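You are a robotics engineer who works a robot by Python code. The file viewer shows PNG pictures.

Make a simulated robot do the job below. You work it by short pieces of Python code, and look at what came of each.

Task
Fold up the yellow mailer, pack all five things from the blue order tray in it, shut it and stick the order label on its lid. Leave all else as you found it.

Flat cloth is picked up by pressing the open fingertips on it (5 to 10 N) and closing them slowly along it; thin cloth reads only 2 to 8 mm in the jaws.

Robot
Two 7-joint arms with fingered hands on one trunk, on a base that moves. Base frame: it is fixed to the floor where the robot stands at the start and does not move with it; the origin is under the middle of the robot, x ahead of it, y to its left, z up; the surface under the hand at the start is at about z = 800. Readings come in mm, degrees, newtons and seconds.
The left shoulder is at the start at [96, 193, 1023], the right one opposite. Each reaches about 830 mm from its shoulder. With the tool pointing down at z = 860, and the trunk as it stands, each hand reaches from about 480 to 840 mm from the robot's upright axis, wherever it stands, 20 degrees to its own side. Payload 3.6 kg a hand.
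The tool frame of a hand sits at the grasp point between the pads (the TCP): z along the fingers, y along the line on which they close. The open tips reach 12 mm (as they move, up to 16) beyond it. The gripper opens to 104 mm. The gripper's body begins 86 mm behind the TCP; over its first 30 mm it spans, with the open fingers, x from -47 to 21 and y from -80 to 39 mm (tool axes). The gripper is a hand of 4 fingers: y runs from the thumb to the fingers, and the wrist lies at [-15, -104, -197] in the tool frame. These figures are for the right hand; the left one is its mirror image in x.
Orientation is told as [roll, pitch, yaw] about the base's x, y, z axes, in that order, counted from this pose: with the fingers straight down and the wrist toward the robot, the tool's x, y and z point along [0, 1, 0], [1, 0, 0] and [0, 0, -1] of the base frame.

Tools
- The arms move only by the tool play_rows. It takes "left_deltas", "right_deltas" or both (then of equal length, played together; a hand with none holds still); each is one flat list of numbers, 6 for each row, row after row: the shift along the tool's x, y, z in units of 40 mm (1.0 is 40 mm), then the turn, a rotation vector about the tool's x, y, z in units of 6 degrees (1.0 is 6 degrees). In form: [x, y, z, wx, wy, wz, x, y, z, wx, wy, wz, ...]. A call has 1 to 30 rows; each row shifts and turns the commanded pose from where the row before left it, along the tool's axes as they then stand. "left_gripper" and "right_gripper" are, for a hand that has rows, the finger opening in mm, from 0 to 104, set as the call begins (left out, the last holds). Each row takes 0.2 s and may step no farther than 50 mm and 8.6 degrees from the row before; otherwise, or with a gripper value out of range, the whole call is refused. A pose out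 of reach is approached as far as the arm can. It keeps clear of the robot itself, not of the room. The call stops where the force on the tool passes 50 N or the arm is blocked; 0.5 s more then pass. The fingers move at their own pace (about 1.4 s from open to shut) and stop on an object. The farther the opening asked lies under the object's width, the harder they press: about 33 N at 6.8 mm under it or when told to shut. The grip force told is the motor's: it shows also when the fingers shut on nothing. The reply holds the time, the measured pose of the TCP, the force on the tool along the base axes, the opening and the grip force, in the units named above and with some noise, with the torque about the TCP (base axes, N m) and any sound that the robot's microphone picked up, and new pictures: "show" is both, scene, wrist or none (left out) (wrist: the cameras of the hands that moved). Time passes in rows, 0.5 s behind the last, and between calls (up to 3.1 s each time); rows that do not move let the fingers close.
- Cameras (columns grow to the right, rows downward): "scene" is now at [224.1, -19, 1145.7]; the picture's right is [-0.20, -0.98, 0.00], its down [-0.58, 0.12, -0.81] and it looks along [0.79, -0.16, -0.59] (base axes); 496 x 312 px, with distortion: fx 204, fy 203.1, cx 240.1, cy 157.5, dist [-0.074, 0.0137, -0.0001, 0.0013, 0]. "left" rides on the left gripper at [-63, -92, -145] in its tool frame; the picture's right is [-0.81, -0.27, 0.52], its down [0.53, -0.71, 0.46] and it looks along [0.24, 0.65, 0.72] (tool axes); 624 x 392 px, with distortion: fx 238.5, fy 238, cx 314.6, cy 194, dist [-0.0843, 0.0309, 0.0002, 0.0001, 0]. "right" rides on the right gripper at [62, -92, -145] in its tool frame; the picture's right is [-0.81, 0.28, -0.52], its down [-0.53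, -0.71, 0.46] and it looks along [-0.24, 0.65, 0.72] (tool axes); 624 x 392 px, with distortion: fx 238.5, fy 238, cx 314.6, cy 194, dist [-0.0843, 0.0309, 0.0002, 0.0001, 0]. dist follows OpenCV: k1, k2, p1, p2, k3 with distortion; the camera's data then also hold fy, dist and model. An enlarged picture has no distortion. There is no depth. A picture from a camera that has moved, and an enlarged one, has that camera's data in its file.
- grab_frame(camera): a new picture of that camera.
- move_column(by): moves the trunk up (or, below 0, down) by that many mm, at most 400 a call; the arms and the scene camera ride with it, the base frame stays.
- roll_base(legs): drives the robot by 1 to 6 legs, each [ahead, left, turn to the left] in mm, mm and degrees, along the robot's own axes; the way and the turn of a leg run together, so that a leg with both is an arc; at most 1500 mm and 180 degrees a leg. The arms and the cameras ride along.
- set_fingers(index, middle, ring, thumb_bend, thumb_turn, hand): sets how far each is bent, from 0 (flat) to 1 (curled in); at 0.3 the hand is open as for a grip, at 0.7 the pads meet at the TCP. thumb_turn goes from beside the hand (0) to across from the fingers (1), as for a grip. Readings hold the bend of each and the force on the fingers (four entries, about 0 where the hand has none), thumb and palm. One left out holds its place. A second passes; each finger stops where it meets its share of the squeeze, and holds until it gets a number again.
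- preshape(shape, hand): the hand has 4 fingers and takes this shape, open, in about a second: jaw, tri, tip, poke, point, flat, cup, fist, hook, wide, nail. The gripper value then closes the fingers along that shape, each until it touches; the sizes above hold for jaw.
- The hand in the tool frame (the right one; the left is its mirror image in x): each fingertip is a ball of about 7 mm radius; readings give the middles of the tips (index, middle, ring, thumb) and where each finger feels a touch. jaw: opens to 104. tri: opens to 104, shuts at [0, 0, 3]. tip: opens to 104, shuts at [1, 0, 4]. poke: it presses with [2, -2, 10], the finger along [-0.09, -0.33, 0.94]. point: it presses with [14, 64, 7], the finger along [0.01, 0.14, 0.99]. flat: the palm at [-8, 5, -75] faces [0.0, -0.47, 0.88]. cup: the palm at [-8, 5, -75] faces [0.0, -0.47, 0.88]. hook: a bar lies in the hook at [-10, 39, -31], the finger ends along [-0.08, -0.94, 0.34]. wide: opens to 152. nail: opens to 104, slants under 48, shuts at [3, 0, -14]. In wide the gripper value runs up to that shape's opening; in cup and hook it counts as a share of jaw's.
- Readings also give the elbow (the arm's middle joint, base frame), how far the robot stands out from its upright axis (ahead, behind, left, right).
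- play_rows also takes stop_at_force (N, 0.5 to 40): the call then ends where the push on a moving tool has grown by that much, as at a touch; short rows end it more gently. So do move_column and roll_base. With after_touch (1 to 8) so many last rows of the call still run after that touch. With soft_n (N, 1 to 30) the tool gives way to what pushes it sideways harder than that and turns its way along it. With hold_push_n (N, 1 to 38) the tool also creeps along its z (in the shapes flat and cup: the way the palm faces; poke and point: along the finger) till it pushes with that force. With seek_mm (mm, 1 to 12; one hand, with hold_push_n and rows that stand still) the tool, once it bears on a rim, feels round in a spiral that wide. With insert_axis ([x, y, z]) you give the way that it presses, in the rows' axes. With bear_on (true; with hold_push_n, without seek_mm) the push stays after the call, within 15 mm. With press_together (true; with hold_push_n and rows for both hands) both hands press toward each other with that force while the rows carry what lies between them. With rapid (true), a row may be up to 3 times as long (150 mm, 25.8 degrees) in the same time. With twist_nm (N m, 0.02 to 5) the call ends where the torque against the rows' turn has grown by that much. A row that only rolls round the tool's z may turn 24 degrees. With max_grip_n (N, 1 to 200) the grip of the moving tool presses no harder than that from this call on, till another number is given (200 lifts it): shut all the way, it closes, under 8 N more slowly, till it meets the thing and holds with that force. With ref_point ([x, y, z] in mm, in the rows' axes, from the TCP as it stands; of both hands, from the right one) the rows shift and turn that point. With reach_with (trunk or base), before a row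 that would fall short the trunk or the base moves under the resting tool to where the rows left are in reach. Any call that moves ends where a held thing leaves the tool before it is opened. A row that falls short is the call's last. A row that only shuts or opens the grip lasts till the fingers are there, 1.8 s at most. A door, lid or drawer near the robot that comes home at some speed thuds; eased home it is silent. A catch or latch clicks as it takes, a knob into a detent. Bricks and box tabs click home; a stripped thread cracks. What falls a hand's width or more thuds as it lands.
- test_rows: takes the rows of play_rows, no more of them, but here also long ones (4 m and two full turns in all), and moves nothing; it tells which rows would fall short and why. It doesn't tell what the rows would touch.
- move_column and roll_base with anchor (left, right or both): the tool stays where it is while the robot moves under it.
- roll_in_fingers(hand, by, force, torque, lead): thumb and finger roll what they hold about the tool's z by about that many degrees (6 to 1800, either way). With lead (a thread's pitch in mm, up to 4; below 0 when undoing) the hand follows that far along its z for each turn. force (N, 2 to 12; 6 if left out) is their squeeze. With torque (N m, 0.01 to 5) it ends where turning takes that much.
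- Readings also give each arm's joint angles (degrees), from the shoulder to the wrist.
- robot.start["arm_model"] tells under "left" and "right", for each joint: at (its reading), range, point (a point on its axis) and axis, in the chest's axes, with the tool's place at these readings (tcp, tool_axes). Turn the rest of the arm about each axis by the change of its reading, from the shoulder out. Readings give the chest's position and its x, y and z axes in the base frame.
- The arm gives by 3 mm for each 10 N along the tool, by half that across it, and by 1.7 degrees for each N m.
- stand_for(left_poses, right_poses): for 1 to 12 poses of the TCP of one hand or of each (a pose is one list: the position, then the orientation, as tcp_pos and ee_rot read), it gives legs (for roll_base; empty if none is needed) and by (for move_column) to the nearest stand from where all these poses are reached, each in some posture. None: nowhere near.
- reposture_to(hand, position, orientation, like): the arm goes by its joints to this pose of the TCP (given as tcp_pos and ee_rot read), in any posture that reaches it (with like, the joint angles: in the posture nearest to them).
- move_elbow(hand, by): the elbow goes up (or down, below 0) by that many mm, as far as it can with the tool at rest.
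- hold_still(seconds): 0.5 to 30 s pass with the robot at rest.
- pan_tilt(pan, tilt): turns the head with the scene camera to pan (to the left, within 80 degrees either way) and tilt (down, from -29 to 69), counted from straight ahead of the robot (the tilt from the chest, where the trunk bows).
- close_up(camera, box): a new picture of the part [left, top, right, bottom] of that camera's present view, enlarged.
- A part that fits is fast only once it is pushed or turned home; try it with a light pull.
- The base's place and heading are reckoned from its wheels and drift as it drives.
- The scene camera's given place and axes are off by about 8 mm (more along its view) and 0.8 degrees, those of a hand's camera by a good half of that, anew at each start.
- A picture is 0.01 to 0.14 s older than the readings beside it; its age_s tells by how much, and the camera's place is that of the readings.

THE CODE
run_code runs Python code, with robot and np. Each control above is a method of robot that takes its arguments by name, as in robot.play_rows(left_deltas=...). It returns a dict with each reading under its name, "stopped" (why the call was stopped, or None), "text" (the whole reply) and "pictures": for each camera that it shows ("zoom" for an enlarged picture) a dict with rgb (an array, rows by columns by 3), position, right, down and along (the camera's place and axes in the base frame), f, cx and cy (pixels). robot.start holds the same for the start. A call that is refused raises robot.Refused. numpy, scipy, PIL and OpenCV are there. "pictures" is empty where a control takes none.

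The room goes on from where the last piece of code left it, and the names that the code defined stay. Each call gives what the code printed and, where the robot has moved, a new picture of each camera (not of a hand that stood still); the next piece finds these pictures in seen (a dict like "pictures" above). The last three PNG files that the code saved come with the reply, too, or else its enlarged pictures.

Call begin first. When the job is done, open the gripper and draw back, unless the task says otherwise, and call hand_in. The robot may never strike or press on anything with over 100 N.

Request:
begin()

```text
The code runs in /workdir/runs/start0.
clock: 0.0
left_tcp_pos: [529.4, 200.5, 1008.4]
left_ee_rot: [-0.1, 0.1, 0.1]
left_force: [0.3, -0.2, -0.6]
left_torque: [-0.03, -0.01, 0.01]
left_grip_width: 103.7
left_grasp_force: 0.0
left_shape: jaw
left_bend: [0.3, 0.3, 0.3, 0.3, 0.97]
left_finger forces: [0.1, 0.1, 0.0, 0.0, 0.0, 0.1]
left_fingertips: [[-5.9, 58.0, 3.4], [10.5, 58.7, 3.4], [27.6, 60.0, 0.2], [0.0, -58.8, 2.8]]
left_joint angles: [115.2, 43.7, -36.4, 113.9, 63.5, -115.2, 48.0]
left_elbow: [334.9, 394.8, 995.5]
right_tcp_pos: [484.1, -299.8, 1004.7]
right_ee_rot: [0.0, 0.0, 0.0]
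right_force: [0.9, 0.3, 1.0]
right_torque: [-0.03, 0.04, -0.01]
right_grip_width: 103.2
right_grasp_force: 0.1
right_shape: jaw
right_bend: [0.3, 0.3, 0.3, 0.3, 0.97]
right_finger forces: [0.0, 0.0, 0.0, 0.0, 0.0, 0.0]
right_fingertips: [[6.0, 58.3, 3.4], [-11.4, 58.8, 3.8], [-27.5, 59.1, -0.5], [0.0, -59.1, 1.3]]
right_joint angles: [105.1, 62.5, -23.6, 118.6, -106.3, 109.9, -141.4]
right_elbow: [251.3, -464.2, 991.4]
trunk travel left (down, up): [-250.0, 286.0]
robot x, y, heading: [-0.5, 0.6, -0.1]
stands out: [605.0, 292.0, 474.0, 542.0]
chest position: [79.5, -0.4, 1034.6]
chest axes: [[0.8012, 0.0, -0.5984], [0.0, 1.0, 0.0], [0.5984, 0.0, 0.8012]]
head pan, tilt: [-11.4, 36.2]
at 0 s; pictures: scene, right, left
```

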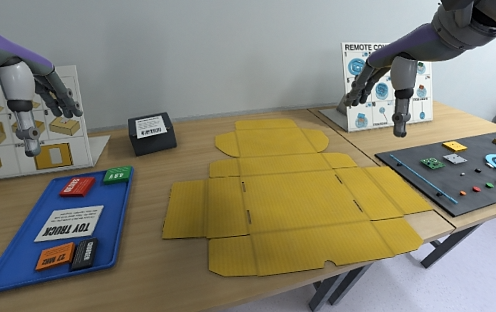

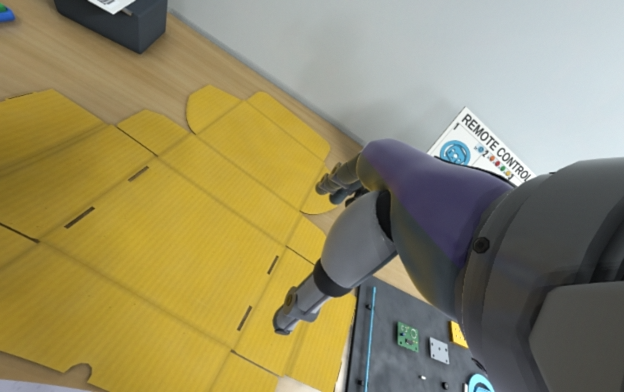

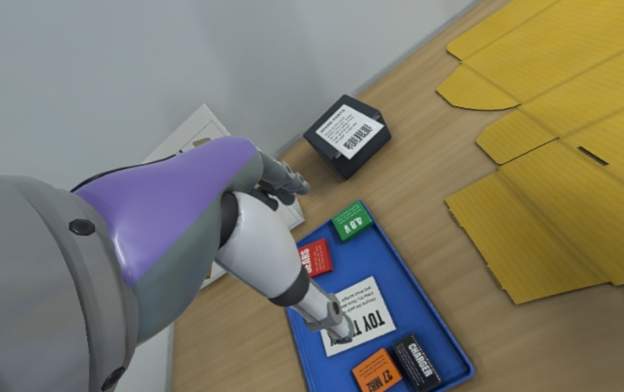

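```python
print(robot.start.keys())
print(robot.start['text'])
print(robot.start['arm_model'])
from PIL import Image
import cv2
def save(p,name):
    Image.fromarray(p['rgb'] if isinstance(p,dict) else p).save(name)
r=robot.close_up(camera='scene',box=[0,50,130,190]); print(r['text']); save(r['pictures']['zoom'],'a.png')
r=robot.close_up(camera='scene',box=[140,100,450,295]); save(r['pictures']['zoom'],'b.png')
r=robot.close_up(camera='scene',box=[0,150,190,300]); save(r['pictures']['zoom'],'c.png')
print({k:v for k,v in r['pictures']['zoom'].items() if k!='rgb'}, r['pictures']['zoom']['rgb'].shape)
print({k:v for k,v in robot.start['pictures']['scene'].items() if k!='rgb'})
```

```text
dict_keys(['stopped', 'text', 'clock', 'left_tcp_pos', 'left_ee_rot', 'left_force', 'left_torque', 'left_grip_width', 'left_grasp_force', 'left_shape', 'left_bend', 'left_finger forces', 'left_fingertips', 'left_joint angles', 'left_elbow', 'right_tcp_pos', 'right_ee_rot', 'right_force', 'right_torque', 'right_grip_width', 'right_grasp_force', 'right_shape', 'right_bend', 'right_finger forces', 'right_fingertips', 'right_joint angles', 'right_elbow', 'trunk travel left (down, up)', 'robot x, y, heading', 'stands out', 'chest position', 'chest axes', 'head pan, tilt', 'pictures', 'arm_model'])
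clock: 0.0
left_tcp_pos: [529.4, 200.5, 1008.4]
left_ee_rot: [-0.1, 0.1, 0.1]
left_force: [0.3, -0.2, -0.6]
left_torque: [-0.03, -0.01, 0.01]
left_grip_width: 103.7
left_grasp_force: 0.0
left_shape: jaw
left_bend: [0.3, 0.3, 0.3, 0.3, 0.97]
left_finger forces: [0.1, 0.1, 0.0, 0.0, 0.0, 0.1]
left_fingertips: [[-5.9, 58.0, 3.4], [10.5, 58.7, 3.4], [27.6, 60.0, 0.2], [0.0, -58.8, 2.8]]
left_joint angles: [115.2, 43.7, -36.4, 113.9, 63.5, -115.2, 48.0]
left_elbow: [334.9, 394.8, 995.5]
right_tcp_pos: [484.1, -299.8, 1004.7]
right_ee_rot: [0.0, 0.0, 0.0]
right_force: [0.9, 0.3, 1.0]
right_torque: [-0.03, 0.04, -0.01]
right_grip_width: 103.2
right_grasp_force: 0.1
right_shape: jaw
right_bend: [0.3, 0.3, 0.3, 0.3, 0.97]
right_finger forces: [0.0, 0.0, 0.0, 0.0, 0.0, 0.0]
right_fingertips: [[6.0, 58.3, 3.4], [-11.4, 58.8, 3.8], [-27.5, 59.1, -0.5], [0.0, -59.1, 1.3]]
right_joint angles: [105.1, 62.5, -23.6, 118.6, -106.3, 109.9, -141.4]
right_elbow: [251.3, -464.2, 991.4]
trunk travel left (down, up): [-250.0, 286.0]
robot x, y, heading: [-0.5, 0.6, -0.1]
stands out: [605.0, 292.0, 474.0, 542.0]
chest position: [79.5, -0.4, 1034.6]
chest axes: [[0.8012, 0.0, -0.5984], [0.0, 1.0, 0.0], [0.5984, 0.0, 0.8012]]
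head pan, tilt: [-11.4, 36.2]
{'left': {'at': [115.16, 43.72, -36.41, 113.89, 63.5, -115.17, 48.03], 'range': [[-66.0, 170.0], [-23.0, 147.0], [-147.0, 147.0], [2.0, 144.0], [-164.0, 164.0], [-115.0, 115.0], [-172.0, 172.0]], 'point': [[20.0, 124.6, 0.0], [20.0, 192.6, 0.0], [81.2, 257.3, 28.8], [224.9, 395.8, 122.2], [220.8, 347.2, 205.7], [174.1, 215.6, 343.0], [226.9, 215.5, 327.5]], 'axis': [[0.0, -1.0, 0.0], [-0.4252, 0.0, 0.9051], [-0.6541, -0.6912, -0.3073], [0.7559, -0.5816, -0.3007], [0.2382, 0.6721, -0.7011], [-0.2086, -0.6697, -0.7128], [-0.9598, 0.0002, 0.2806]], 'slides': [False, False, False, False, False, False, False], 'tcp': [375.7, 200.5, 247.3], 'tool_axes': [[-0.0001, 1.0, -0.0012], [0.8017, 0.0008, 0.5977], [0.5977, -0.0009, -0.8017]]}, 'right': {'at': [105.05, 62.47, -23.56, 118.61, -106.3, 109.93, -141.4], 'range': [[-66.0, 170.0], [-23.0, 147.0], [-147.0, 147.0], [2.0, 144.0], [-164.0, 164.0], [-115.0, 115.0], [-172.0, 172.0]], 'point': [[20.0, -124.6, 0.0], [20.0, -192.6, 0.0], [61.8, -275.6, 11.2], [162.3, -463.9, 66.0], [163.9, -429.9, 156.4], [140.0, -315.0, 313.2], [192.8, -315.0, 297.8]], 'axis': [[0.0, -1.0, 0.0], [0.2597, 0.0, -0.9657], [0.4464, -0.8868, 0.12], [-0.8888, -0.4237, 0.1749], [-0.1222, 0.5869, 0.8004], [-0.1746, 0.7812, -0.5994], [0.9602, 0.0002, -0.2793]], 'slides': [False, False, False, False, False, False, False], 'tcp': [341.7, -300.0, 217.7], 'tool_axes': [[-0.0004, 1.0, -0.0004], [0.8009, 0.0005, 0.5987], [0.5987, -0.0001, -0.8009]]}}
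2.00 times; it has an f, cx and cy of its own
{'position': array([ 224.1,  -19. , 1145.7]), 'right': array([-0.1982, -0.9802,  0.    ]), 'down': array([-0.5794,  0.1171, -0.8066]), 'along': array([ 0.7906, -0.1598, -0.5912]), 'f': 379.2, 'cx': 530.6, 'cy': 15.2, 'age_s': 0.03} (312, 496, 3)
{'position': array([ 224.1,  -19. , 1145.7]), 'right': array([-0.1982, -0.9802,  0.    ]), 'down': array([-0.5794,  0.1171, -0.8066]), 'along': array([ 0.7906, -0.1598, -0.5912]), 'f': 204.0, 'cx': 240.1, 'cy': 157.5, 'fy': 203.1, 'dist': array([-0.074 ,  0.0137, -0.0001,  0.0013,  0.    ]), 'model': 'radial', 'age_s': 0.03}
at 0 s; pictures: a.png, b.png, c.png
```

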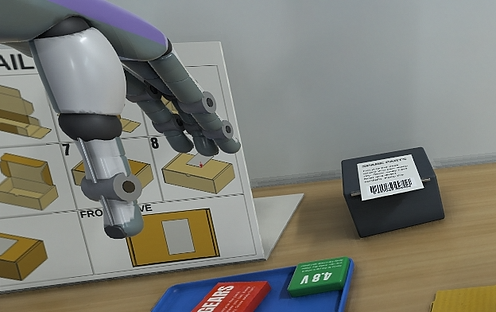

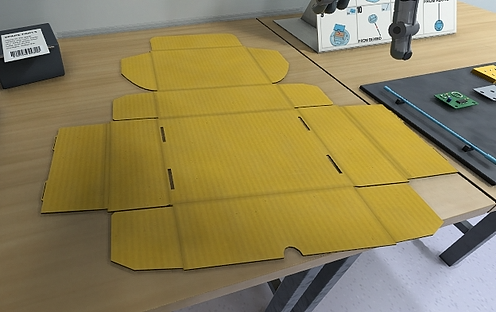

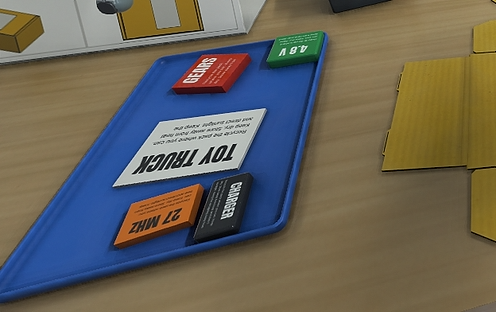

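```python
from scipy.spatial.transform import Rotation as Rot, Slerp
np.set_printoptions(precision=1,suppress=True,linewidth=150)
R0=np.array([[0,1,0],[1,0,0],[0,0,-1.]]).T
def rpy2R(e): return Rot.from_euler('xyz',e,degrees=True).as_matrix()@R0
def R2rpy(R): return Rot.from_matrix(R@R0.T).as_euler('xyz',degrees=True)
S={'last':robot.start}
def upd(r):
    if 'left_tcp_pos' in r: S['last']=r
    return r
def pose(h):
    r=S['last']; return np.array(r[h+'_tcp_pos'],float), rpy2R(r[h+'_ee_rot'])
CMD={h:pose(h) for h in ('left','right')}
def rows_between(p0,Ra,p1,Rb,n):
    out=[]; sl=Slerp([0,1],Rot.from_matrix([Ra,Rb]))
    pp,Rp=p0,Ra
    for i in range(1,n+1):
        t=i/n; p=p0+(p1-p0)*t; R=sl(t).as_matrix()
        d=Rp.T@(p-pp); w=Rot.from_matrix(Rp.T@R).as_rotvec(degrees=True)
        out.append(list(d/40)+list(w/6)); pp,Rp=p,R
    return out
def nsteps(p0,Ra,p1,Rb,step,astep):
    a=np.degrees(Rot.from_matrix(Ra.T@Rb).magnitude())
    return max(1,int(np.ceil(np.linalg.norm(p1-p0)/step)),int(np.ceil(a/astep)))
def brief(r,hs=('left','right')):
    s='t=%.1f stopped=%s'%(r['clock'],r['stopped'])
    for h in hs:
        s+='\n %s p=%s rot=%s F=%s w=%s g=%s'%(h,r[h+'_tcp_pos'],r[h+'_ee_rot'],r[h+'_force'],r[h+'_grip_width'],r[h+'_grasp_force'])
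    extra=[l for l in r['text'].split('\n') if not any(l.startswith(k) for k in ('left_','right_','clock','trunk','robot x','stands','chest','head'))]
    print(s); 
    if extra: print(' ',' | '.join(extra))
p,R=pose('left')
rows=rows_between(p,R,p+np.array([0,0,150.]),R,5)
r=upd(robot.play_rows(left_deltas=sum(rows,[])))
print(r['text'])
r=upd(robot.pan_tilt(pan=35,tilt=25)); save(r['pictures']['scene'],'a.png')
```

```text
clock: 1.5
left_tcp_pos: [529.0, 201.4, 1157.4]
left_ee_rot: [0.0, 0.2, 0.1]
left_force: [-0.3, -0.2, -0.2]
left_torque: [-0.05, 0.0, -0.01]
left_grip_width: 103.7
left_grasp_force: 0.1
left_shape: jaw
left_bend: [0.3, 0.3, 0.3, 0.3, 0.97]
left_finger forces: [0.0, 0.1, 0.0, 0.1, 0.0, 0.1]
left_fingertips: [[-5.9, 58.0, 3.4], [10.5, 58.7, 3.4], [27.6, 60.0, 0.2], [0.0, -58.8, 2.8]]
left_joint angles: [148.2, 39.7, -53.7, 89.4, 76.7, -115.6, 42.9]
left_elbow: [330.4, 372.1, 1131.1]
right_tcp_pos: [484.1, -299.8, 1004.6]
right_ee_rot: [0.0, 0.0, 0.0]
right_force: [-0.4, -0.2, -0.4]
right_torque: [-0.01, 0.03, 0.01]
right_grip_width: 103.2
right_grasp_force: 0.1
right_shape: jaw
right_bend: [0.3, 0.3, 0.3, 0.3, 0.97]
right_finger forces: [0.1, 0.1, 0.0, 0.0, 0.0, 0.1]
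right_fingertips: [[6.0, 58.3, 3.4], [-11.4, 58.8, 3.8], [-27.5, 59.1, -0.5], [0.0, -59.1, 1.3]]
right_joint angles: [104.7, 62.5, -23.5, 118.7, -106.4, 109.7, -141.4]
right_elbow: [250.8, -465.8, 992.2]
left joints allow a turn about the tool's z of: [90.0, -30.0]
trunk travel left (down, up): [-250.0, 286.0]
robot x, y, heading: [-0.6, 0.6, -0.1]
stands out: [605.0, 292.0, 452.0, 542.0]
chest position: [79.3, 0.6, 1035.1]
chest axes: [[0.8018, 0.0, -0.5976], [0.0, 1.0, 0.0], [0.5976, 0.0, 0.8018]]
head pan, tilt: [-11.4, 36.2]
at 3 s; pictures: scene, left, a.png
```

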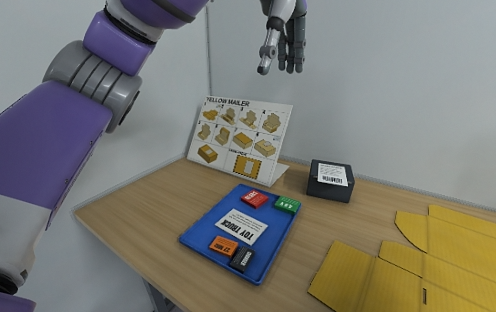

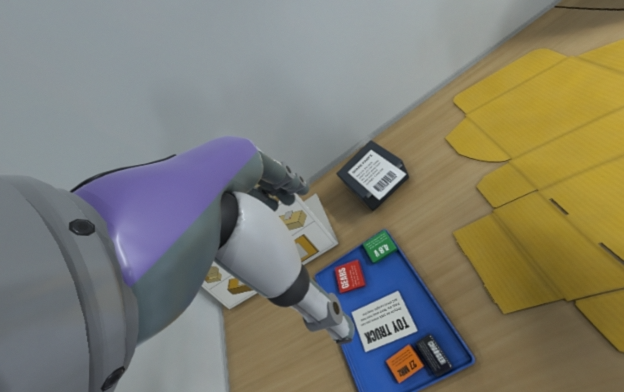

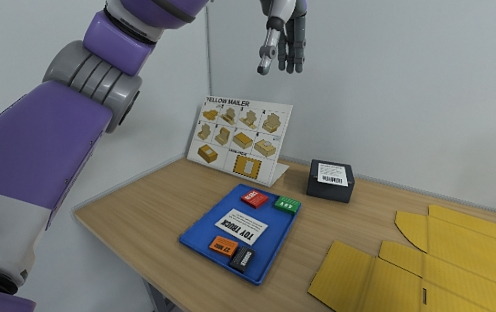

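```python
def zoom(cam,box,name,scale=2):
    r=robot.close_up(camera=cam,box=box); z=r['pictures']['zoom']
    im=Image.fromarray(z['rgb']); 
    if scale!=1: im=im.resize((im.width*scale,im.height*scale),Image.BICUBIC)
    im.save(name); return z
zoom('scene',[192,92,292,145],'a.png')
zoom('scene',[185,130,285,190],'b.png')
zoom('scene',[290,150,372,205],'c.png');
```

```text
at 3 s; pictures: a.png, b.png, c.png
```

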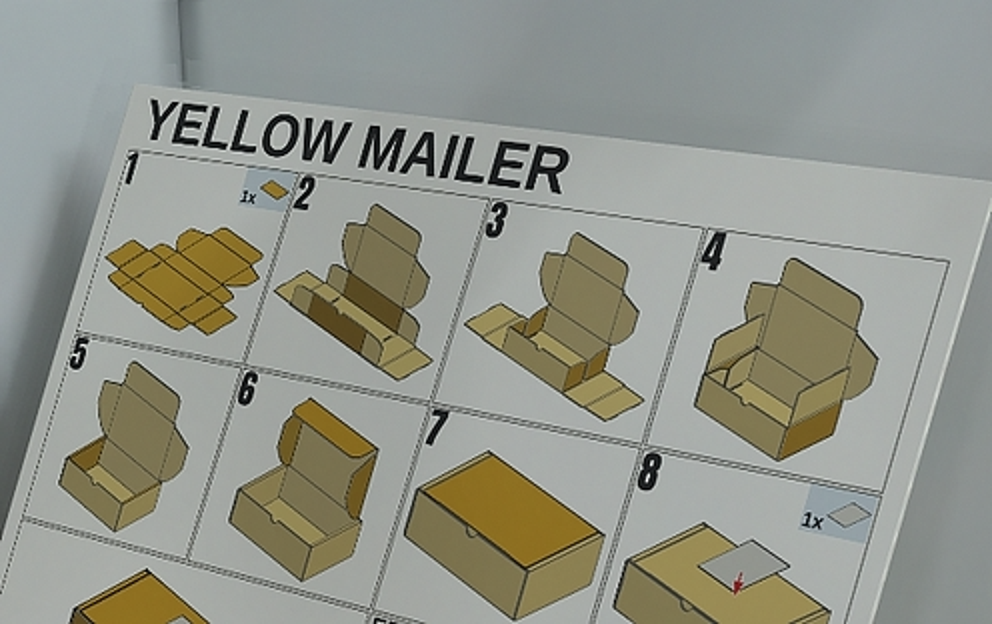

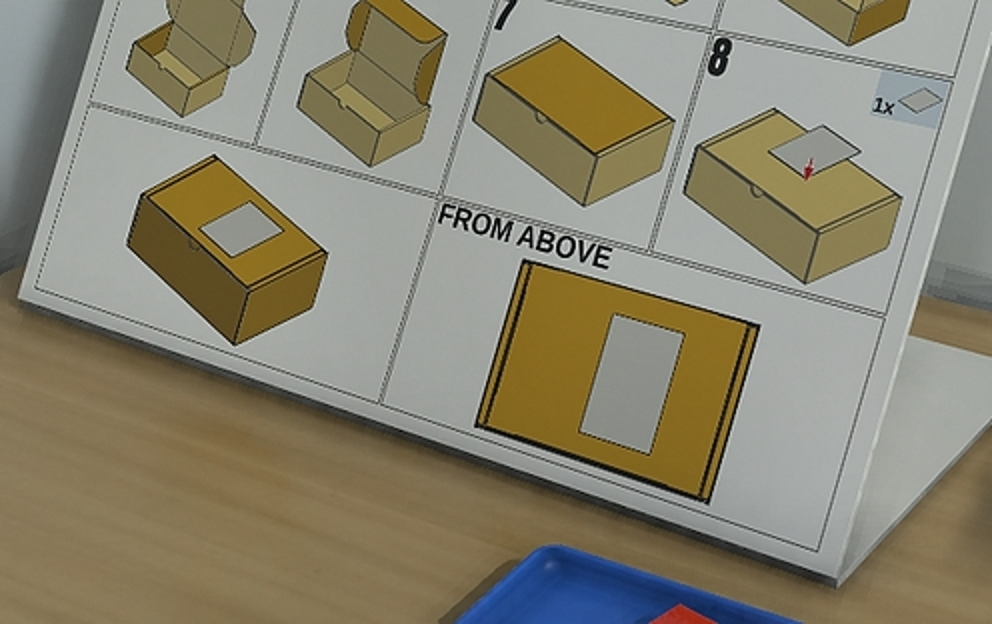

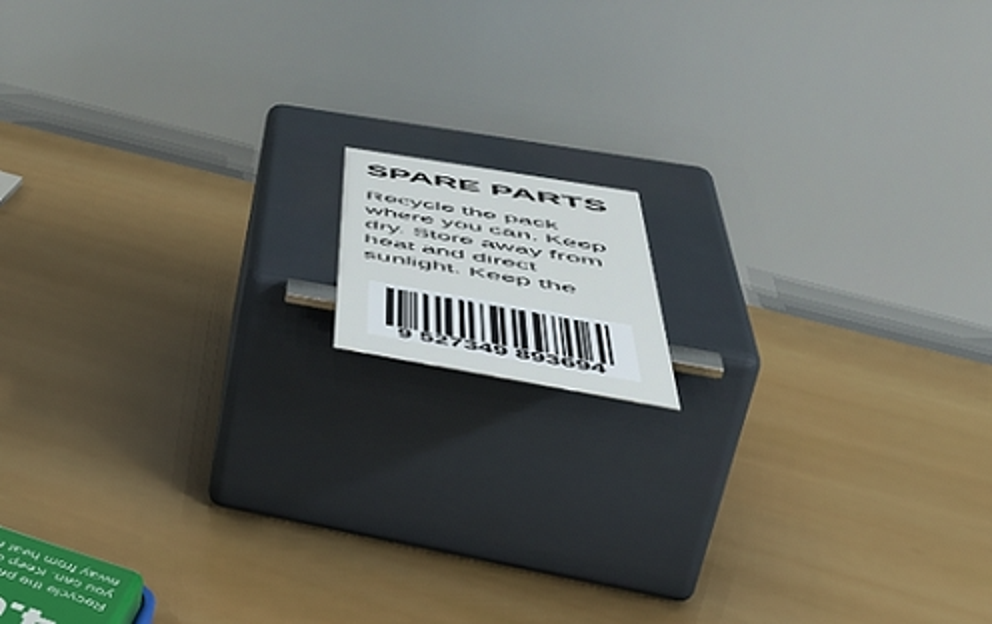

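```python
r=upd(robot.pan_tilt(pan=-14,tilt=42)); sc0=r['pictures']['scene']; save(sc0,'a.png')
def ray(cam,uv):
    uv=np.array(uv,float).reshape(-1,2)
    if 'dist' in cam and cam.get('dist') is not None:
        K=np.array([[cam['f'],0,cam['cx']],[0,cam.get('fy',cam['f']),cam['cy']],[0,0,1.]])
        n=cv2.undistortPointsIter(uv.reshape(-1,1,2),K,np.array(cam['dist'],float),None,None,(cv2.TERM_CRITERIA_COUNT|cv2.TERM_CRITERIA_EPS,50,1e-9)).reshape(-1,2)
    else:
        n=(uv-[cam['cx'],cam['cy']])/cam['f']
    d=n[:,:1]*cam['right']+n[:,1:]*cam['down']+cam['along']
    return d/np.linalg.norm(d,axis=1,keepdims=True)
def onz(cam,uv,z=800):
    d=ray(cam,uv); t=(z-cam['position'][2])/d[:,2]
    return cam['position']+d*t[:,None]
def proj(cam,P):
    P=np.array(P,float).reshape(-1,3)-cam['position']
    x=P@cam['right']; y=P@cam['down']; z=P@cam['along']
    x=x/z;y=y/z
    if 'dist' in cam and cam.get('dist') is not None:
        k1,k2,p1,p2,k3=cam['dist']; r2=x*x+y*y; f=1+k1*r2+k2*r2*r2+k3*r2**3
        x,y=x*f+2*p1*x*y+p2*(r2+2*x*x), y*f+p1*(r2+2*y*y)+2*p2*x*y
    return np.stack([cam['f']*x+cam['cx'],cam.get('fy',cam['f'])*y+cam['cy']],1)
def ortho(cam,xr,yr,z=800,s=1.5,grid=50,name=None):
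    # top view: up = +x, left=+y
    xs=np.arange(xr[1],xr[0],-1/s); ys=np.arange(yr[1],yr[0],-1/s)
    X,Y=np.meshgrid(xs,ys,indexing='ij')
    P=np.stack([X.ravel(),Y.ravel(),np.full(X.size,z)],1)
    uv=proj(cam,P).reshape(X.shape+(2,)).astype(np.float32)
    im=cv2.remap(cam['rgb'],uv[...,0],uv[...,1],cv2.INTER_CUBIC)
    if grid:
        ov=im.copy()
        for x in range(int(np.ceil(xr[0]/grid))*grid,int(xr[1])+1,grid):
            v=int(round((xr[1]-x)*s)); cv2.line(ov,(0,v),(im.shape[1],v),(0,255,255),1)
        for y in range(int(np.ceil(yr[0]/grid))*grid,int(yr[1])+1,grid):
            u=int(round((yr[1]-y)*s)); cv2.line(ov,(u,0),(u,im.shape[0]),(0,255,255),1)
        im=cv2.addWeighted(im,0.72,ov,0.28,0)
        for x in range(int(np.ceil(xr[0]/grid))*grid,int(xr[1])+1,grid):
            v=int(round((xr[1]-x)*s)); cv2.putText(im,str(x),(2,v-2),0,0.4,(255,255,255),1)
        for y in range(int(np.ceil(yr[0]/grid))*grid,int(yr[1])+1,grid):
            u=int(round((yr[1]-y)*s)); cv2.putText(im,str(y),(u+2,12),0,0.4,(255,255,255),1)
    if name: Image.fromarray(im).save(name)
    return im
z0=zoom('scene',[120,70,460,285],'b.png')
ortho(z0,(330,930),(-480,180),s=1.6,name='c.png');
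```

```text
at 5 s; pictures: scene, a.png, b.png, c.png
```

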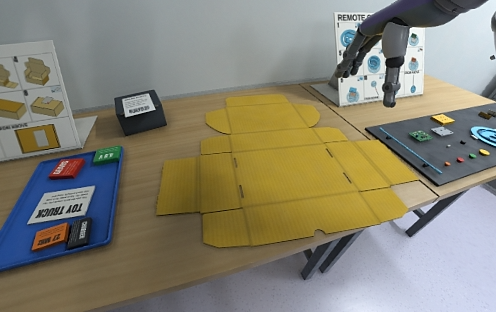

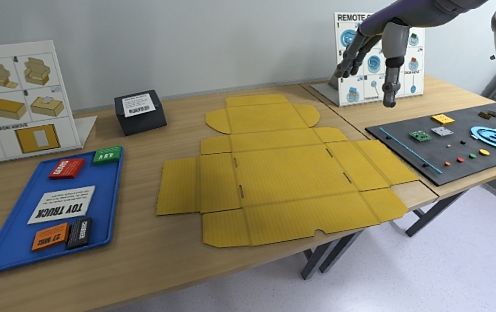

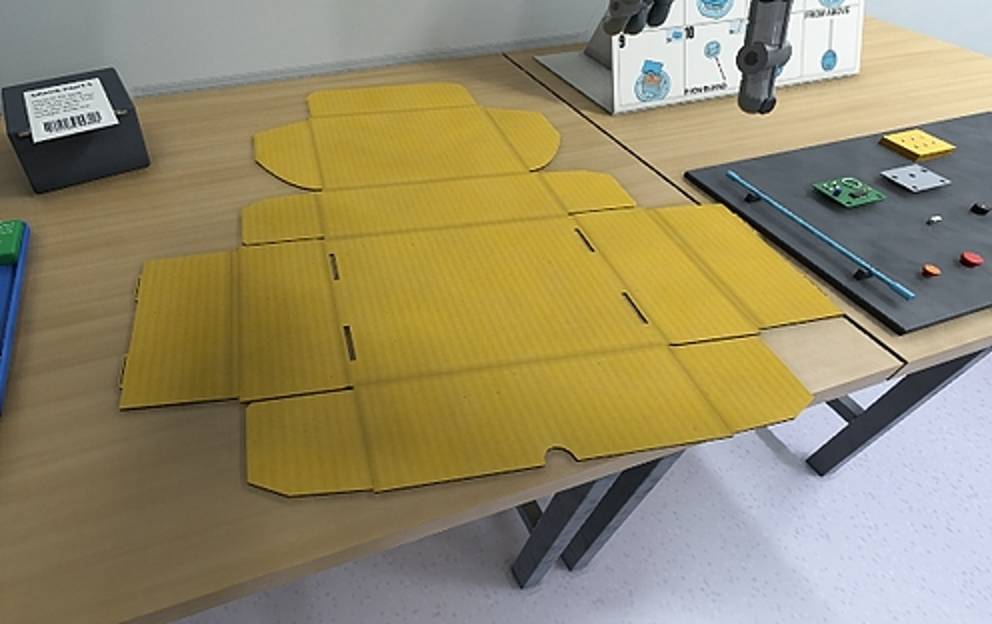

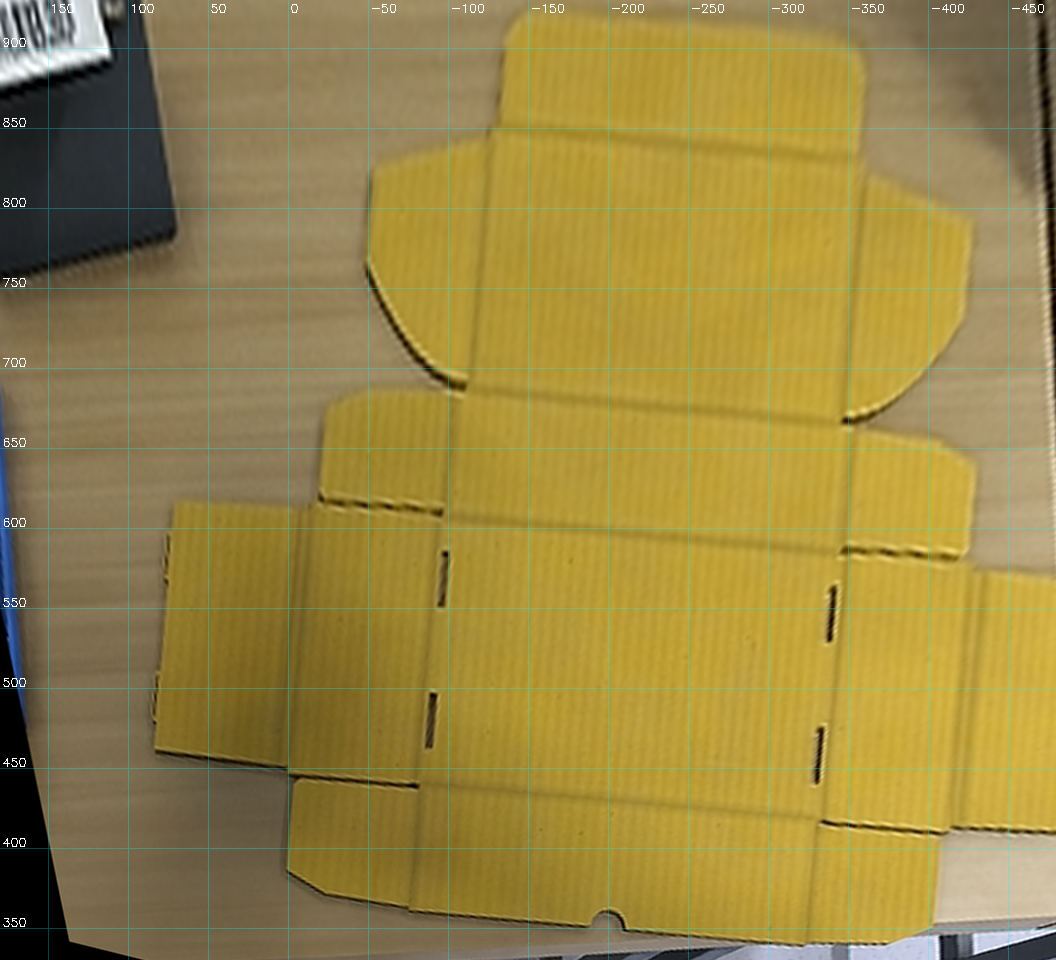

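```python
import time
ortho(sc0,(250,1050),(-750,550),s=0.9,grid=100,name='a.png');
zoom('scene',[300,120,440,250],'b.png')
zoom('scene',[145,85,285,175],'c.png');
```

```text
at 5 s; pictures: a.png, b.png, c.png
```

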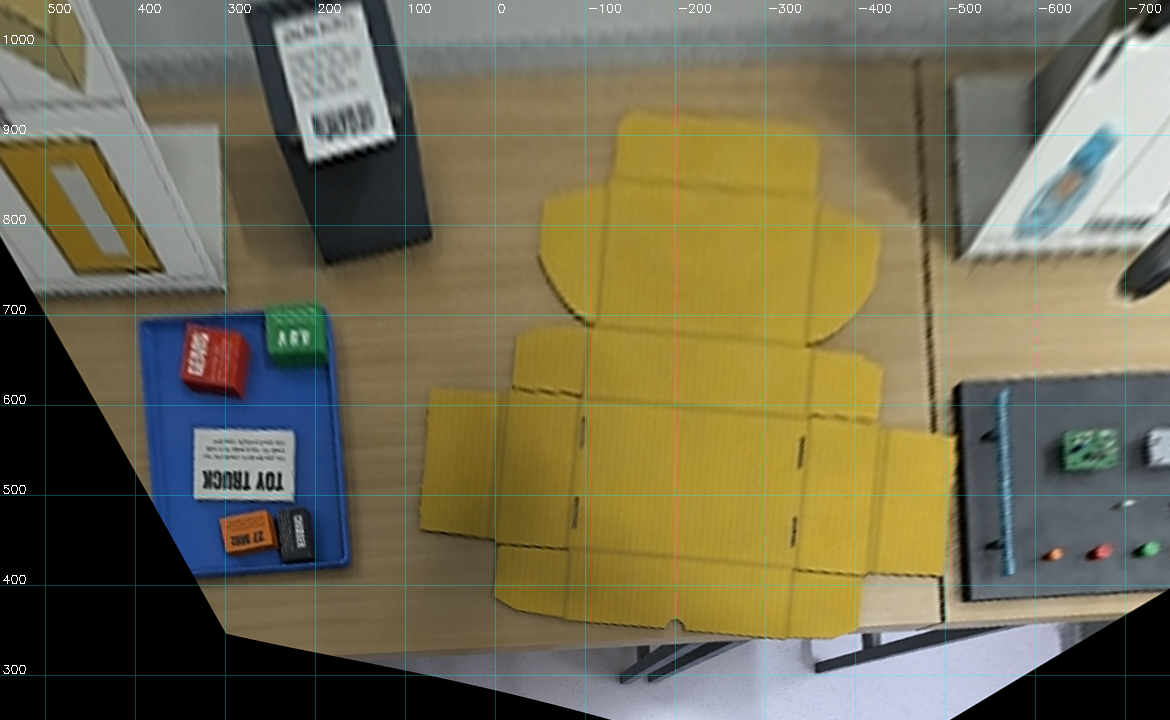

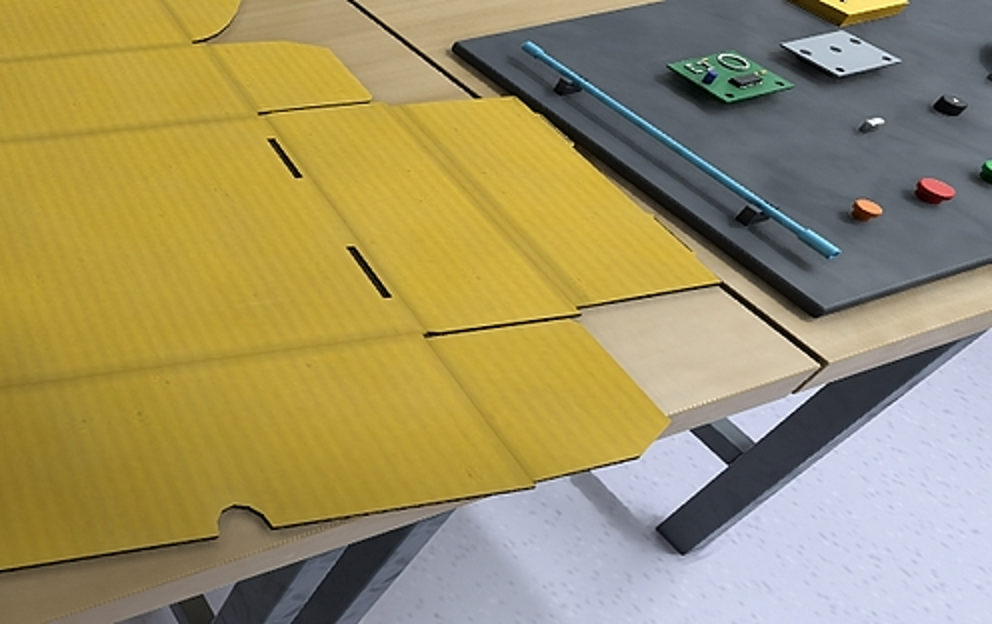

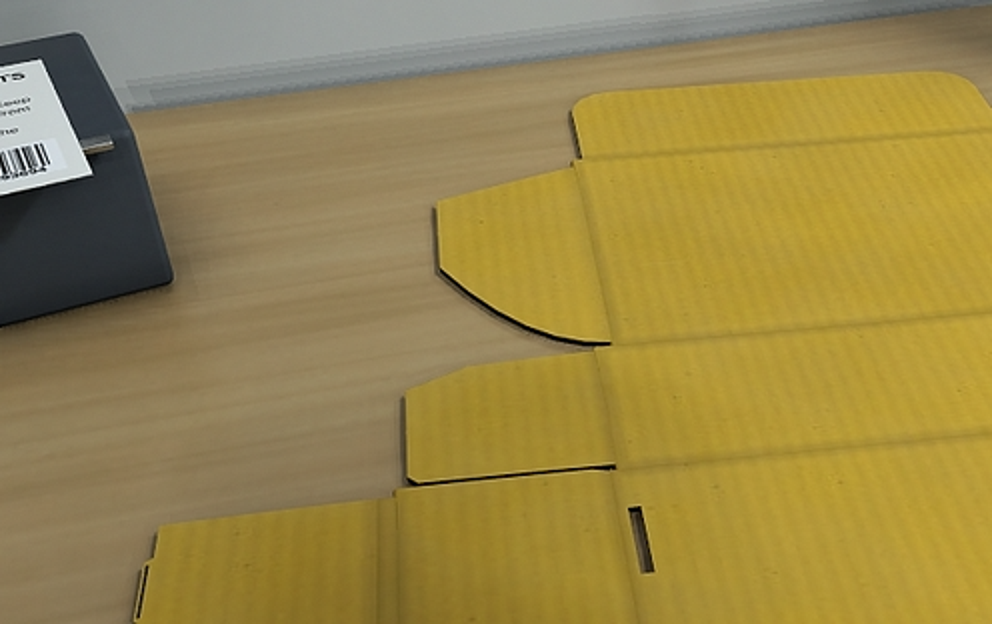

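```python
AM=robot.start['arm_model']
def fk_chest(h,q,allj=False):
    m=AM[h]; R=np.eye(3); t=np.zeros(3); pts=[]; axs=[]
    for i in range(7):
        a=np.array(m['axis'][i]); a=a/np.linalg.norm(a); p=np.array(m['point'][i])
        pts.append(R@p+t); axs.append(R@a)
        Ri=Rot.from_rotvec(a*np.radians(q[i]-m['at'][i])).as_matrix()
        t=R@(p-Ri@p)+t; R=R@Ri
    P=R@np.array(m['tcp'])+t; Rt=R@np.array(m['tool_axes']).T
    return (P,Rt,np.array(pts),np.array(axs)) if allj else (P,Rt)
def chest(r=None):
    r=r or S['last']; return np.array(r['chest position']),np.array(r['chest axes']).T
def fk(h,q,ch=None):
    c,Rc=ch or chest(); P,Rt,pts,axs=fk_chest(h,q,True)
    return c+Rc@P,Rc@Rt,c+pts@Rc.T,axs@Rc.T
for h in('left','right'):
    P,Rt,pts,_=fk(h,S['last'][h+'_joint angles']); print(h,P,R2rpy(Rt),S['last'][h+'_tcp_pos']); print(pts)
r=upd(robot.move_column(by=100)); print(r['chest position'],r['chest axes'],r['trunk travel left (down, up)']); brief(r)
print(r['left_joint angles'],r['right_joint angles'],r['head pan, tilt'],r['stands out'])
```

```text
left [ 528.6  201.1 1157.1] [-0.   0.   0.1] [529.0, 201.4, 1157.3]
[[  95.4  125.2 1023.1]
 [  95.4  193.2 1023.1]
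 [ 162.4  253.  1049.6]
 [ 326.4  374.5 1132.7]
 [ 371.9  336.5 1209.1]
 [ 424.2  216.  1354.3]
 [ 457.2  215.9 1310.3]]
right [ 483.7 -299.3 1004.3] [-0.  -0.1  0. ] [484.1, -299.8, 1004.7]
[[  95.4 -124.  1023.1]
 [  95.4 -192.  1023.1]
 [ 135.5 -275.  1007. ]
 [ 248.7 -463.4  990.4]
 [ 304.2 -429.3 1061.7]
 [ 379.1 -314.3 1201.5]
 [ 412.2 -314.3 1157.6]]
[61.9, -0.8, 1125.1] [[0.8503, 0.0001, -0.5263], [0.0, 1.0, 0.0001], [0.5263, -0.0001, 0.8503]] [-350.0, 186.0]
t=6.4 stopped=None
 left p=[529.3, 200.1, 1257.1] rot=[0.0, 0.3, 0.1] F=[0.4, -0.3, -0.1] w=103.7 g=0.1
 right p=[485.1, -300.0, 1103.6] rot=[0.0, 0.2, 0.1] F=[-0.1, -0.3, 0.9] w=103.2 g=0.0
[143.6, 37.0, -53.5, 84.0, 73.9, -115.3, 39.5] [107.2, 63.4, -32.8, 114.5, -105.5, 106.2, -142.1] [-14.0, 41.9] [606.0, 274.0, 440.0, 542.0]
at 6 s; pictures: scene, right, left
```

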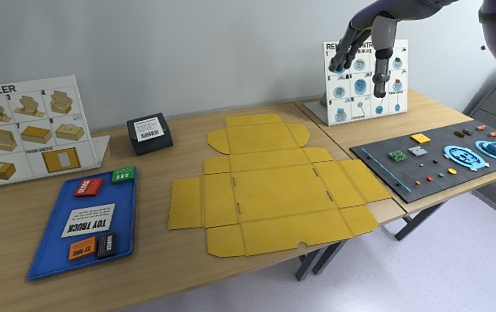

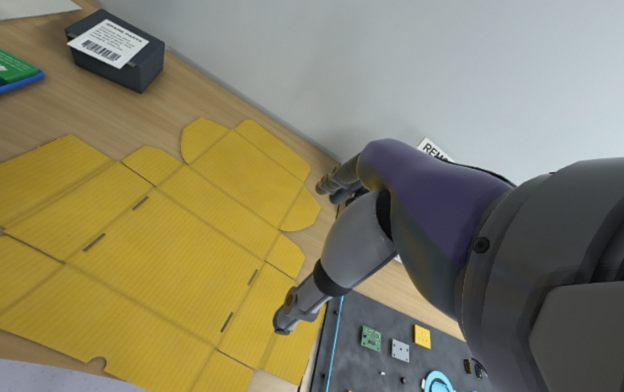

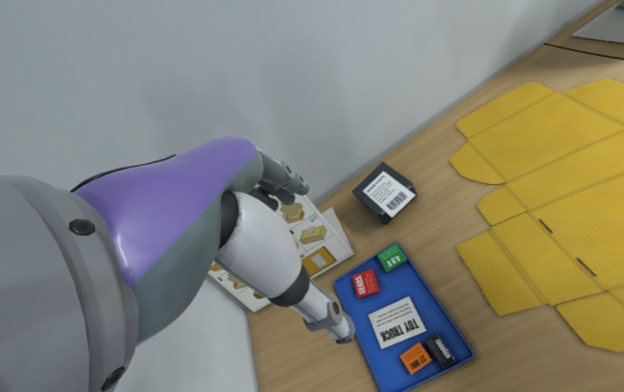

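```python
from scipy.optimize import least_squares
def rodr(a,th):
    K=np.array([[0,-a[2],a[1]],[a[2],0,-a[0]],[-a[1],a[0],0]]); return np.eye(3)+np.sin(th)*K+(1-np.cos(th))*K@K
AX={h:np.array(AM[h]['axis'])/np.linalg.norm(AM[h]['axis'],axis=1,keepdims=True) for h in AM}
PT={h:np.array(AM[h]['point']) for h in AM}
def fk_chest(h,q,allj=False):
    m=AM[h]; R=np.eye(3); t=np.zeros(3); pts=np.zeros((7,3)); axs=np.zeros((7,3))
    for i in range(7):
        a=AX[h][i]; p=PT[h][i]
        pts[i]=R@p+t; axs[i]=R@a
        Ri=rodr(a,np.radians(q[i]-m['at'][i]))
        t=R@(p-Ri@p)+t; R=R@Ri
    P=R@np.array(m['tcp'])+t; Rt=R@np.array(m['tool_axes']).T
    return (P,Rt,pts,axs) if allj else (P,Rt)
def ik(h,p,R,q0=None,ch=None,it=60,marg=1.0):
    ch=ch or chest(); lim=np.array(AM[h]['range']); lo=lim[:,0]+marg; hi=lim[:,1]-marg
    q=np.clip(np.array(q0 if q0 is not None else S['last'][h+'_joint angles'],float),lo,hi)
    for k in range(it):
        P,Rt,pts,axs=fk(h,q,ch)
        e=np.r_[p-P,200*Rot.from_matrix(R@Rt.T).as_rotvec()]
        if np.linalg.norm(e)<0.3: break
        J=np.vstack([np.cross(axs,P-pts).T,200*axs.T])
        n=np.linalg.norm(e); 
        if n>80: e=e*80/n
        free=np.ones(7,bool)
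        for _ in range(4):
            Jf=J*free; dq=np.degrees(Jf.T@np.linalg.solve(Jf@Jf.T+100*np.eye(6),e))
            bad=free&(((q<=lo+1e-6)&(dq<0))|((q>=hi-1e-6)&(dq>0)))
            if not bad.any(): break
            free&=~bad
        q=np.clip(q+dq,lo,hi)
    P,Rt,pts,axs=fk(h,q,ch)
    return q,np.linalg.norm(np.r_[p-P,200*Rot.from_matrix(R@Rt.T).as_rotvec()])
t=time.time()
for e in ([0,0,0],[0,-20,0],[0,-40,0],[0,-60,0],[0,0,45],[0,-30,45],[0,0,90],[0,-40,80],[0,0,-40],[0,20,0]):
    s=''
    for x in (350,400,450,500,550,600,650,700,750,800,850):
        q,err=ik('right',np.array([x,-100,815.]),rpy2R(e)); s+=' %4d'%err
    print(e,s)
print(time.time()-t)
```

```text
[0, 0, 0]    29    0    0    0    0    0    0    0    0   53  240
[0, -20, 0]    42   16    8    5    2    0    0    0    0    0  150
[0, -40, 0]    78   44   37   39   40   39   37   34   29   22    9
[0, -60, 0]    91   86   82   79   75   71   67   62   56   38   39
[0, 0, 45]    11    0    0    0    0    1   22  156  211  310  240
[0, -30, 45]     5    0    0    0    0    0    0    0    0  160  227
[0, 0, 90]    25   37   60   63   54   91   44  204  315  289  535
[0, -40, 80]     0    0    0    0    0    0    0   80  313  379  539
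[0, 0, -40]     0    0    0    0    0    0    0    0    5  139   93
[0, 20, 0]     0    0    0    0    0    0    0    0   51  202  236
2.5435879230499268
at 6 s; pictures: none, as the robot has not moved
```

```python
def ikpath(h,q0,p1,R1,ch=None,n=8):
    ch=ch or chest(); P,R,_,_=fk(h,q0,ch); sl=Slerp([0,1],Rot.from_matrix([R,R1])); q=np.array(q0,float)
    for i in range(1,n+1):
        q,err=ik(h,P+(p1-P)*i/n,sl(i/n).as_matrix(),q,ch,it=12 if i<n else 40)
    return q,err
qr=np.array(S['last']['right_joint angles']); qr2=qr.copy(); qr2[4]+=180; qr2[5]*=-1; qr2[6]+=180
print(fk('right',qr2)[0],R2rpy(fk('right',qr2)[1]))
ql=np.array(S['last']['left_joint angles']); ql2=ql.copy(); ql2[4]-=180; ql2[5]*=-1; ql2[6]-=180
print(fk('left',ql2)[0],R2rpy(fk('left',ql2)[1]))
for h,q0,sg in (('right',qr,1),('right',qr2,1),('left',ql,-1),('left',ql2,-1)):
  print(h,q0)
  for e in ([0,0,0],[0,-30,0],[0,-60,0],[0,0,45],[0,-40,45],[0,0,90],[0,-40,80],[0,0,-40],[40,0,0],[-40,0,0]):
    s=''
    ee=[e[0]*sg,e[1],e[2]*sg]
    for x in (450,600,750):
        q,err=ikpath(h,q0,np.array([x,-100*sg,815.]),rpy2R(ee)); s+=' %4d %s'%(err,np.round(q[4:]))
    print(ee,s)
```

```text
[ 483.6 -300.7 1102. ] [-0.1  0.3  0.1]
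[ 528.6  199.8 1255.9] [ 0.   0.3 -0. ]
right [ 107.2   63.4  -32.8  114.5 -105.5  106.2 -142.1]
[0, 0, 0]     0 [-155.   96. -109.]    0 [-149.   81. -125.]    0 [-142.   59. -149.]
[0, -30, 0]    23 [-163.  102.  -32.]   20 [-163.   70.  -42.]    5 [-163.   41.  -47.]
[0, -60, 0]    82 [-163.   -1. -171.]   73 [-163.  104.  -31.]   72 [-163.   69.  -41.]
[0, 0, 45]     0 [-127.   67. -162.]    1 [ -90.   28. -171.]  212 [-105.   36. -171.]
[0, -40, 45]     0 [-161.    8. -151.]    0 [-124.   -4. -170.]    0 [-113.  -38. -135.]
[0, 0, 90]    50 [-114.   11. -171.]   50 [-163.  -47. -115.]  314 [-163. -100.  -90.]
[0, -40, 80]     0 [-159.  -39. -138.]    0 [-161.  -59. -122.]  135 [-138.  -85. -109.]
[0, 0, -40]     0 [-139.  114.  -54.]    0 [-157.  105.  -89.]    5 [-156.   69. -110.]
[40, 0, 0]     0 [-139.   43. -108.]    0 [-121.   48. -134.]    1 [ -90.   42. -171.]
[-40, 0, 0]     0 [-135.  114.  -91.]    0 [-163.  104. -131.]   16 [-157.   60. -151.]
right [ 107.2   63.4  -32.8  114.5   74.5 -106.2   37.9]
[0, 0, 0]     0 [ 25. -96.  71.]    0 [ 31. -81.  55.]    0 [ 38. -59.  31.]
[0, -30, 0]     0 [-26. -85.  76.]    0 [-11. -68.  71.]    0 [ -3. -46.  61.]
[0, -60, 0]     0 [-80. -63.  94.]    0 [-66. -55.  99.]    0 [-79. -33. 111.]
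[0, 0, 45]     0 [ 53. -67.  18.]    0 [ 62. -65.  -4.]   17 [ 83. -56. -53.]
[0, -40, 45]     0 [ 4. -8. 45.]    0 [76.  8. -6.]    0 [112. -38. -81.]
[0, 0, 90]     0 [ 86. -76. -42.]    0 [ 88. -82. -65.]  431 [  96.  -85. -137.]
[0, -40, 80]     0 [123. -54. -79.]    0 [117. -73. -87.]  550 [ 114. -100. -148.]
[0, 0, -40]     0 [  41. -114.  126.]    0 [  23. -105.   91.]    5 [ 24. -68.  70.]
[40, 0, 0]     0 [ 41. -43.  72.]    0 [ 59. -48.  46.]    0 [ 75. -47.   6.]
[-40, 0, 0]     0 [  45. -114.   89.]    0 [  17. -104.   48.]   16 [ 22. -62.  30.]
left [ 143.6   37.   -53.5   84.    73.9 -115.3   39.5]
[0, 0, 0]     0 [ 30. -90.  81.]    0 [ 37. -75.  63.]    0 [ 48. -56.  35.]
[0, -30, 0]     0 [-20. -92.  94.]    0 [ -8. -70.  85.]    0 [  0. -46.  75.]
[0, -60, 0]     0 [ -62. -101.  107.]    0 [-56. -71. 109.]    0 [-62. -47. 119.]
[0, 0, -45]     0 [ 54. -60.  23.]    0 [ 68. -58.  -1.]   17 [ 91. -56. -53.]
[0, -40, -45]     0 [-13.  -8.  63.]    0 [54.  4. 12.]    0 [121. -35. -83.]
[0, 0, -90]     0 [ 90. -70. -42.]    0 [ 94. -78. -65.]  172 [101. -76. -65.]
[0, -40, -80]     0 [130. -50. -83.]    0 [123. -70. -88.]  535 [ 119. -106. -144.]
[0, 0, 40]     0 [  41. -114.  125.]    0 [ 35. -99. 101.]    4 [ 38. -67.  72.]
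[-40, 0, 0]     0 [ 37. -37.  82.]    0 [ 62. -40.  52.]    0 [ 84. -44.   7.]
[40, 0, 0]     0 [  44. -114.   89.]    0 [  29. -100.   58.]   15 [ 37. -62.  31.]
left [ 143.6   37.   -53.5   84.  -106.1  115.3 -140.5]
[0, 0, 0]     0 [-150.   90.  -99.]    0 [-143.   75. -117.]    0 [-132.   56. -145.]
[0, -30, 0]    24 [-163.  101.  -32.]   20 [-163.   69.  -42.]    6 [-163.   40.  -47.]
[0, -60, 0]    86 [-163.  114.  -28.]   74 [-163.  104.  -31.]   73 [-163.   69.  -41.]
[0, 0, -45]     0 [-126.   60. -157.]    1 [ -90.   28. -171.]  212 [-105.   36. -171.]
[0, -40, -45]     0 [-160.    8. -152.]    0 [-126.   -4. -168.]    0 [-115.  -37. -134.]
[0, 0, -90]    51 [-114.   11. -171.]   51 [-163.  -47. -115.]  242 [-163.  -89.  -96.]
[0, -40, -80]     0 [-148.  -42. -146.]    0 [-147.  -62. -129.]  289 [-134.  -95.  -99.]
[0, 0, 40]     0 [-139.  114.  -54.]    0 [-145.   99.  -79.]    4 [-142.   67. -108.]
[-40, 0, 0]     0 [-143.   37.  -97.]    0 [-118.   40. -128.]    1 [ -90.   42. -171.]
[40, 0, 0]     0 [-136.  114.  -91.]    0 [-151.  100. -122.]   15 [-142.   62. -149.]
at 6 s; pictures: none, as the robot has not moved
```

```python
r=upd(robot.pan_tilt(pan=-80,tilt=45)); save(r['pictures']['scene'],'a.png')
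r=upd(robot.pan_tilt(pan=80,tilt=45)); save(r['pictures']['scene'],'b.png')
r=upd(robot.pan_tilt(pan=0,tilt=69)); save(r['pictures']['scene'],'c.png')
```

```text
at 13 s; pictures: scene, a.png, b.png, c.png
```

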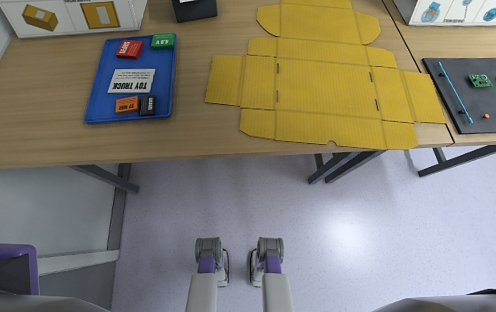

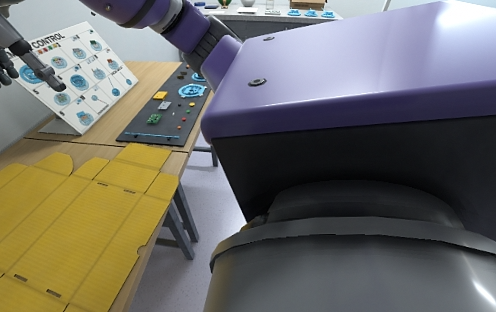

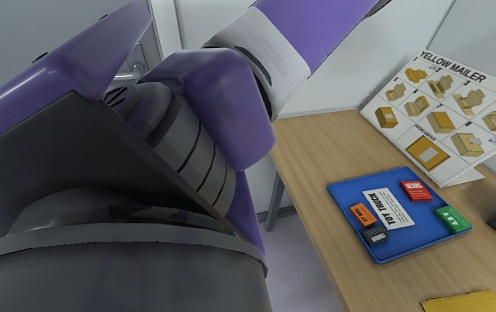

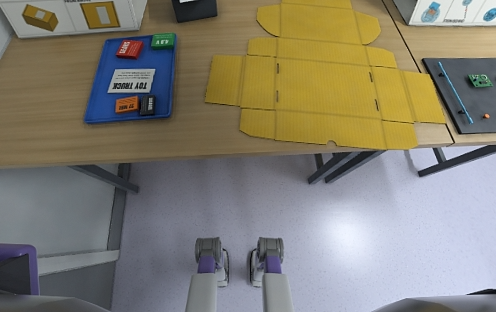

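```python
r=upd(robot.pan_tilt(pan=0,tilt=48))
r=upd(robot.roll_base(legs=[[-100,-170,3]])); brief(r); print(r['robot x, y, heading'])
qr=np.array(r['right_joint angles']); qr2=qr.copy(); qr2[4]+=180; qr2[5]*=-1; qr2[6]+=180
try:
    r=upd(robot.reposture_to(hand='right',position=[430,-400,1150],orientation=[0,-20,3],like=list(qr2))); brief(r); print(r['right_joint angles'])
except robot.Refused as e: print(e)
```

```text
t=16.4 stopped=None
 left p=[423.7, 58.6, 1256.9] rot=[-0.2, 0.2, 3.1] F=[-0.1, -0.3, 0.9] w=103.7 g=0.2
 right p=[406.0, -444.2, 1103.3] rot=[-0.1, 0.1, 3.2] F=[0.1, -0.4, -0.5] w=103.2 g=0.0
[-92.8, -169.9, 3.3]
t=21.4 stopped=None
 left p=[423.3, 57.4, 1257.9] rot=[-0.2, 0.1, 3.1] F=[-0.5, 0.4, -0.5] w=103.7 g=0.1
 right p=[429.5, -401.0, 1150.3] rot=[0.3, -20.0, 3.0] F=[-0.7, 0.5, -0.2] w=103.9 g=0.0
[144.9, 71.8, -76.5, 124.2, 70.8, -80.2, 52.9]
at 21 s; pictures: scene, right, left
```

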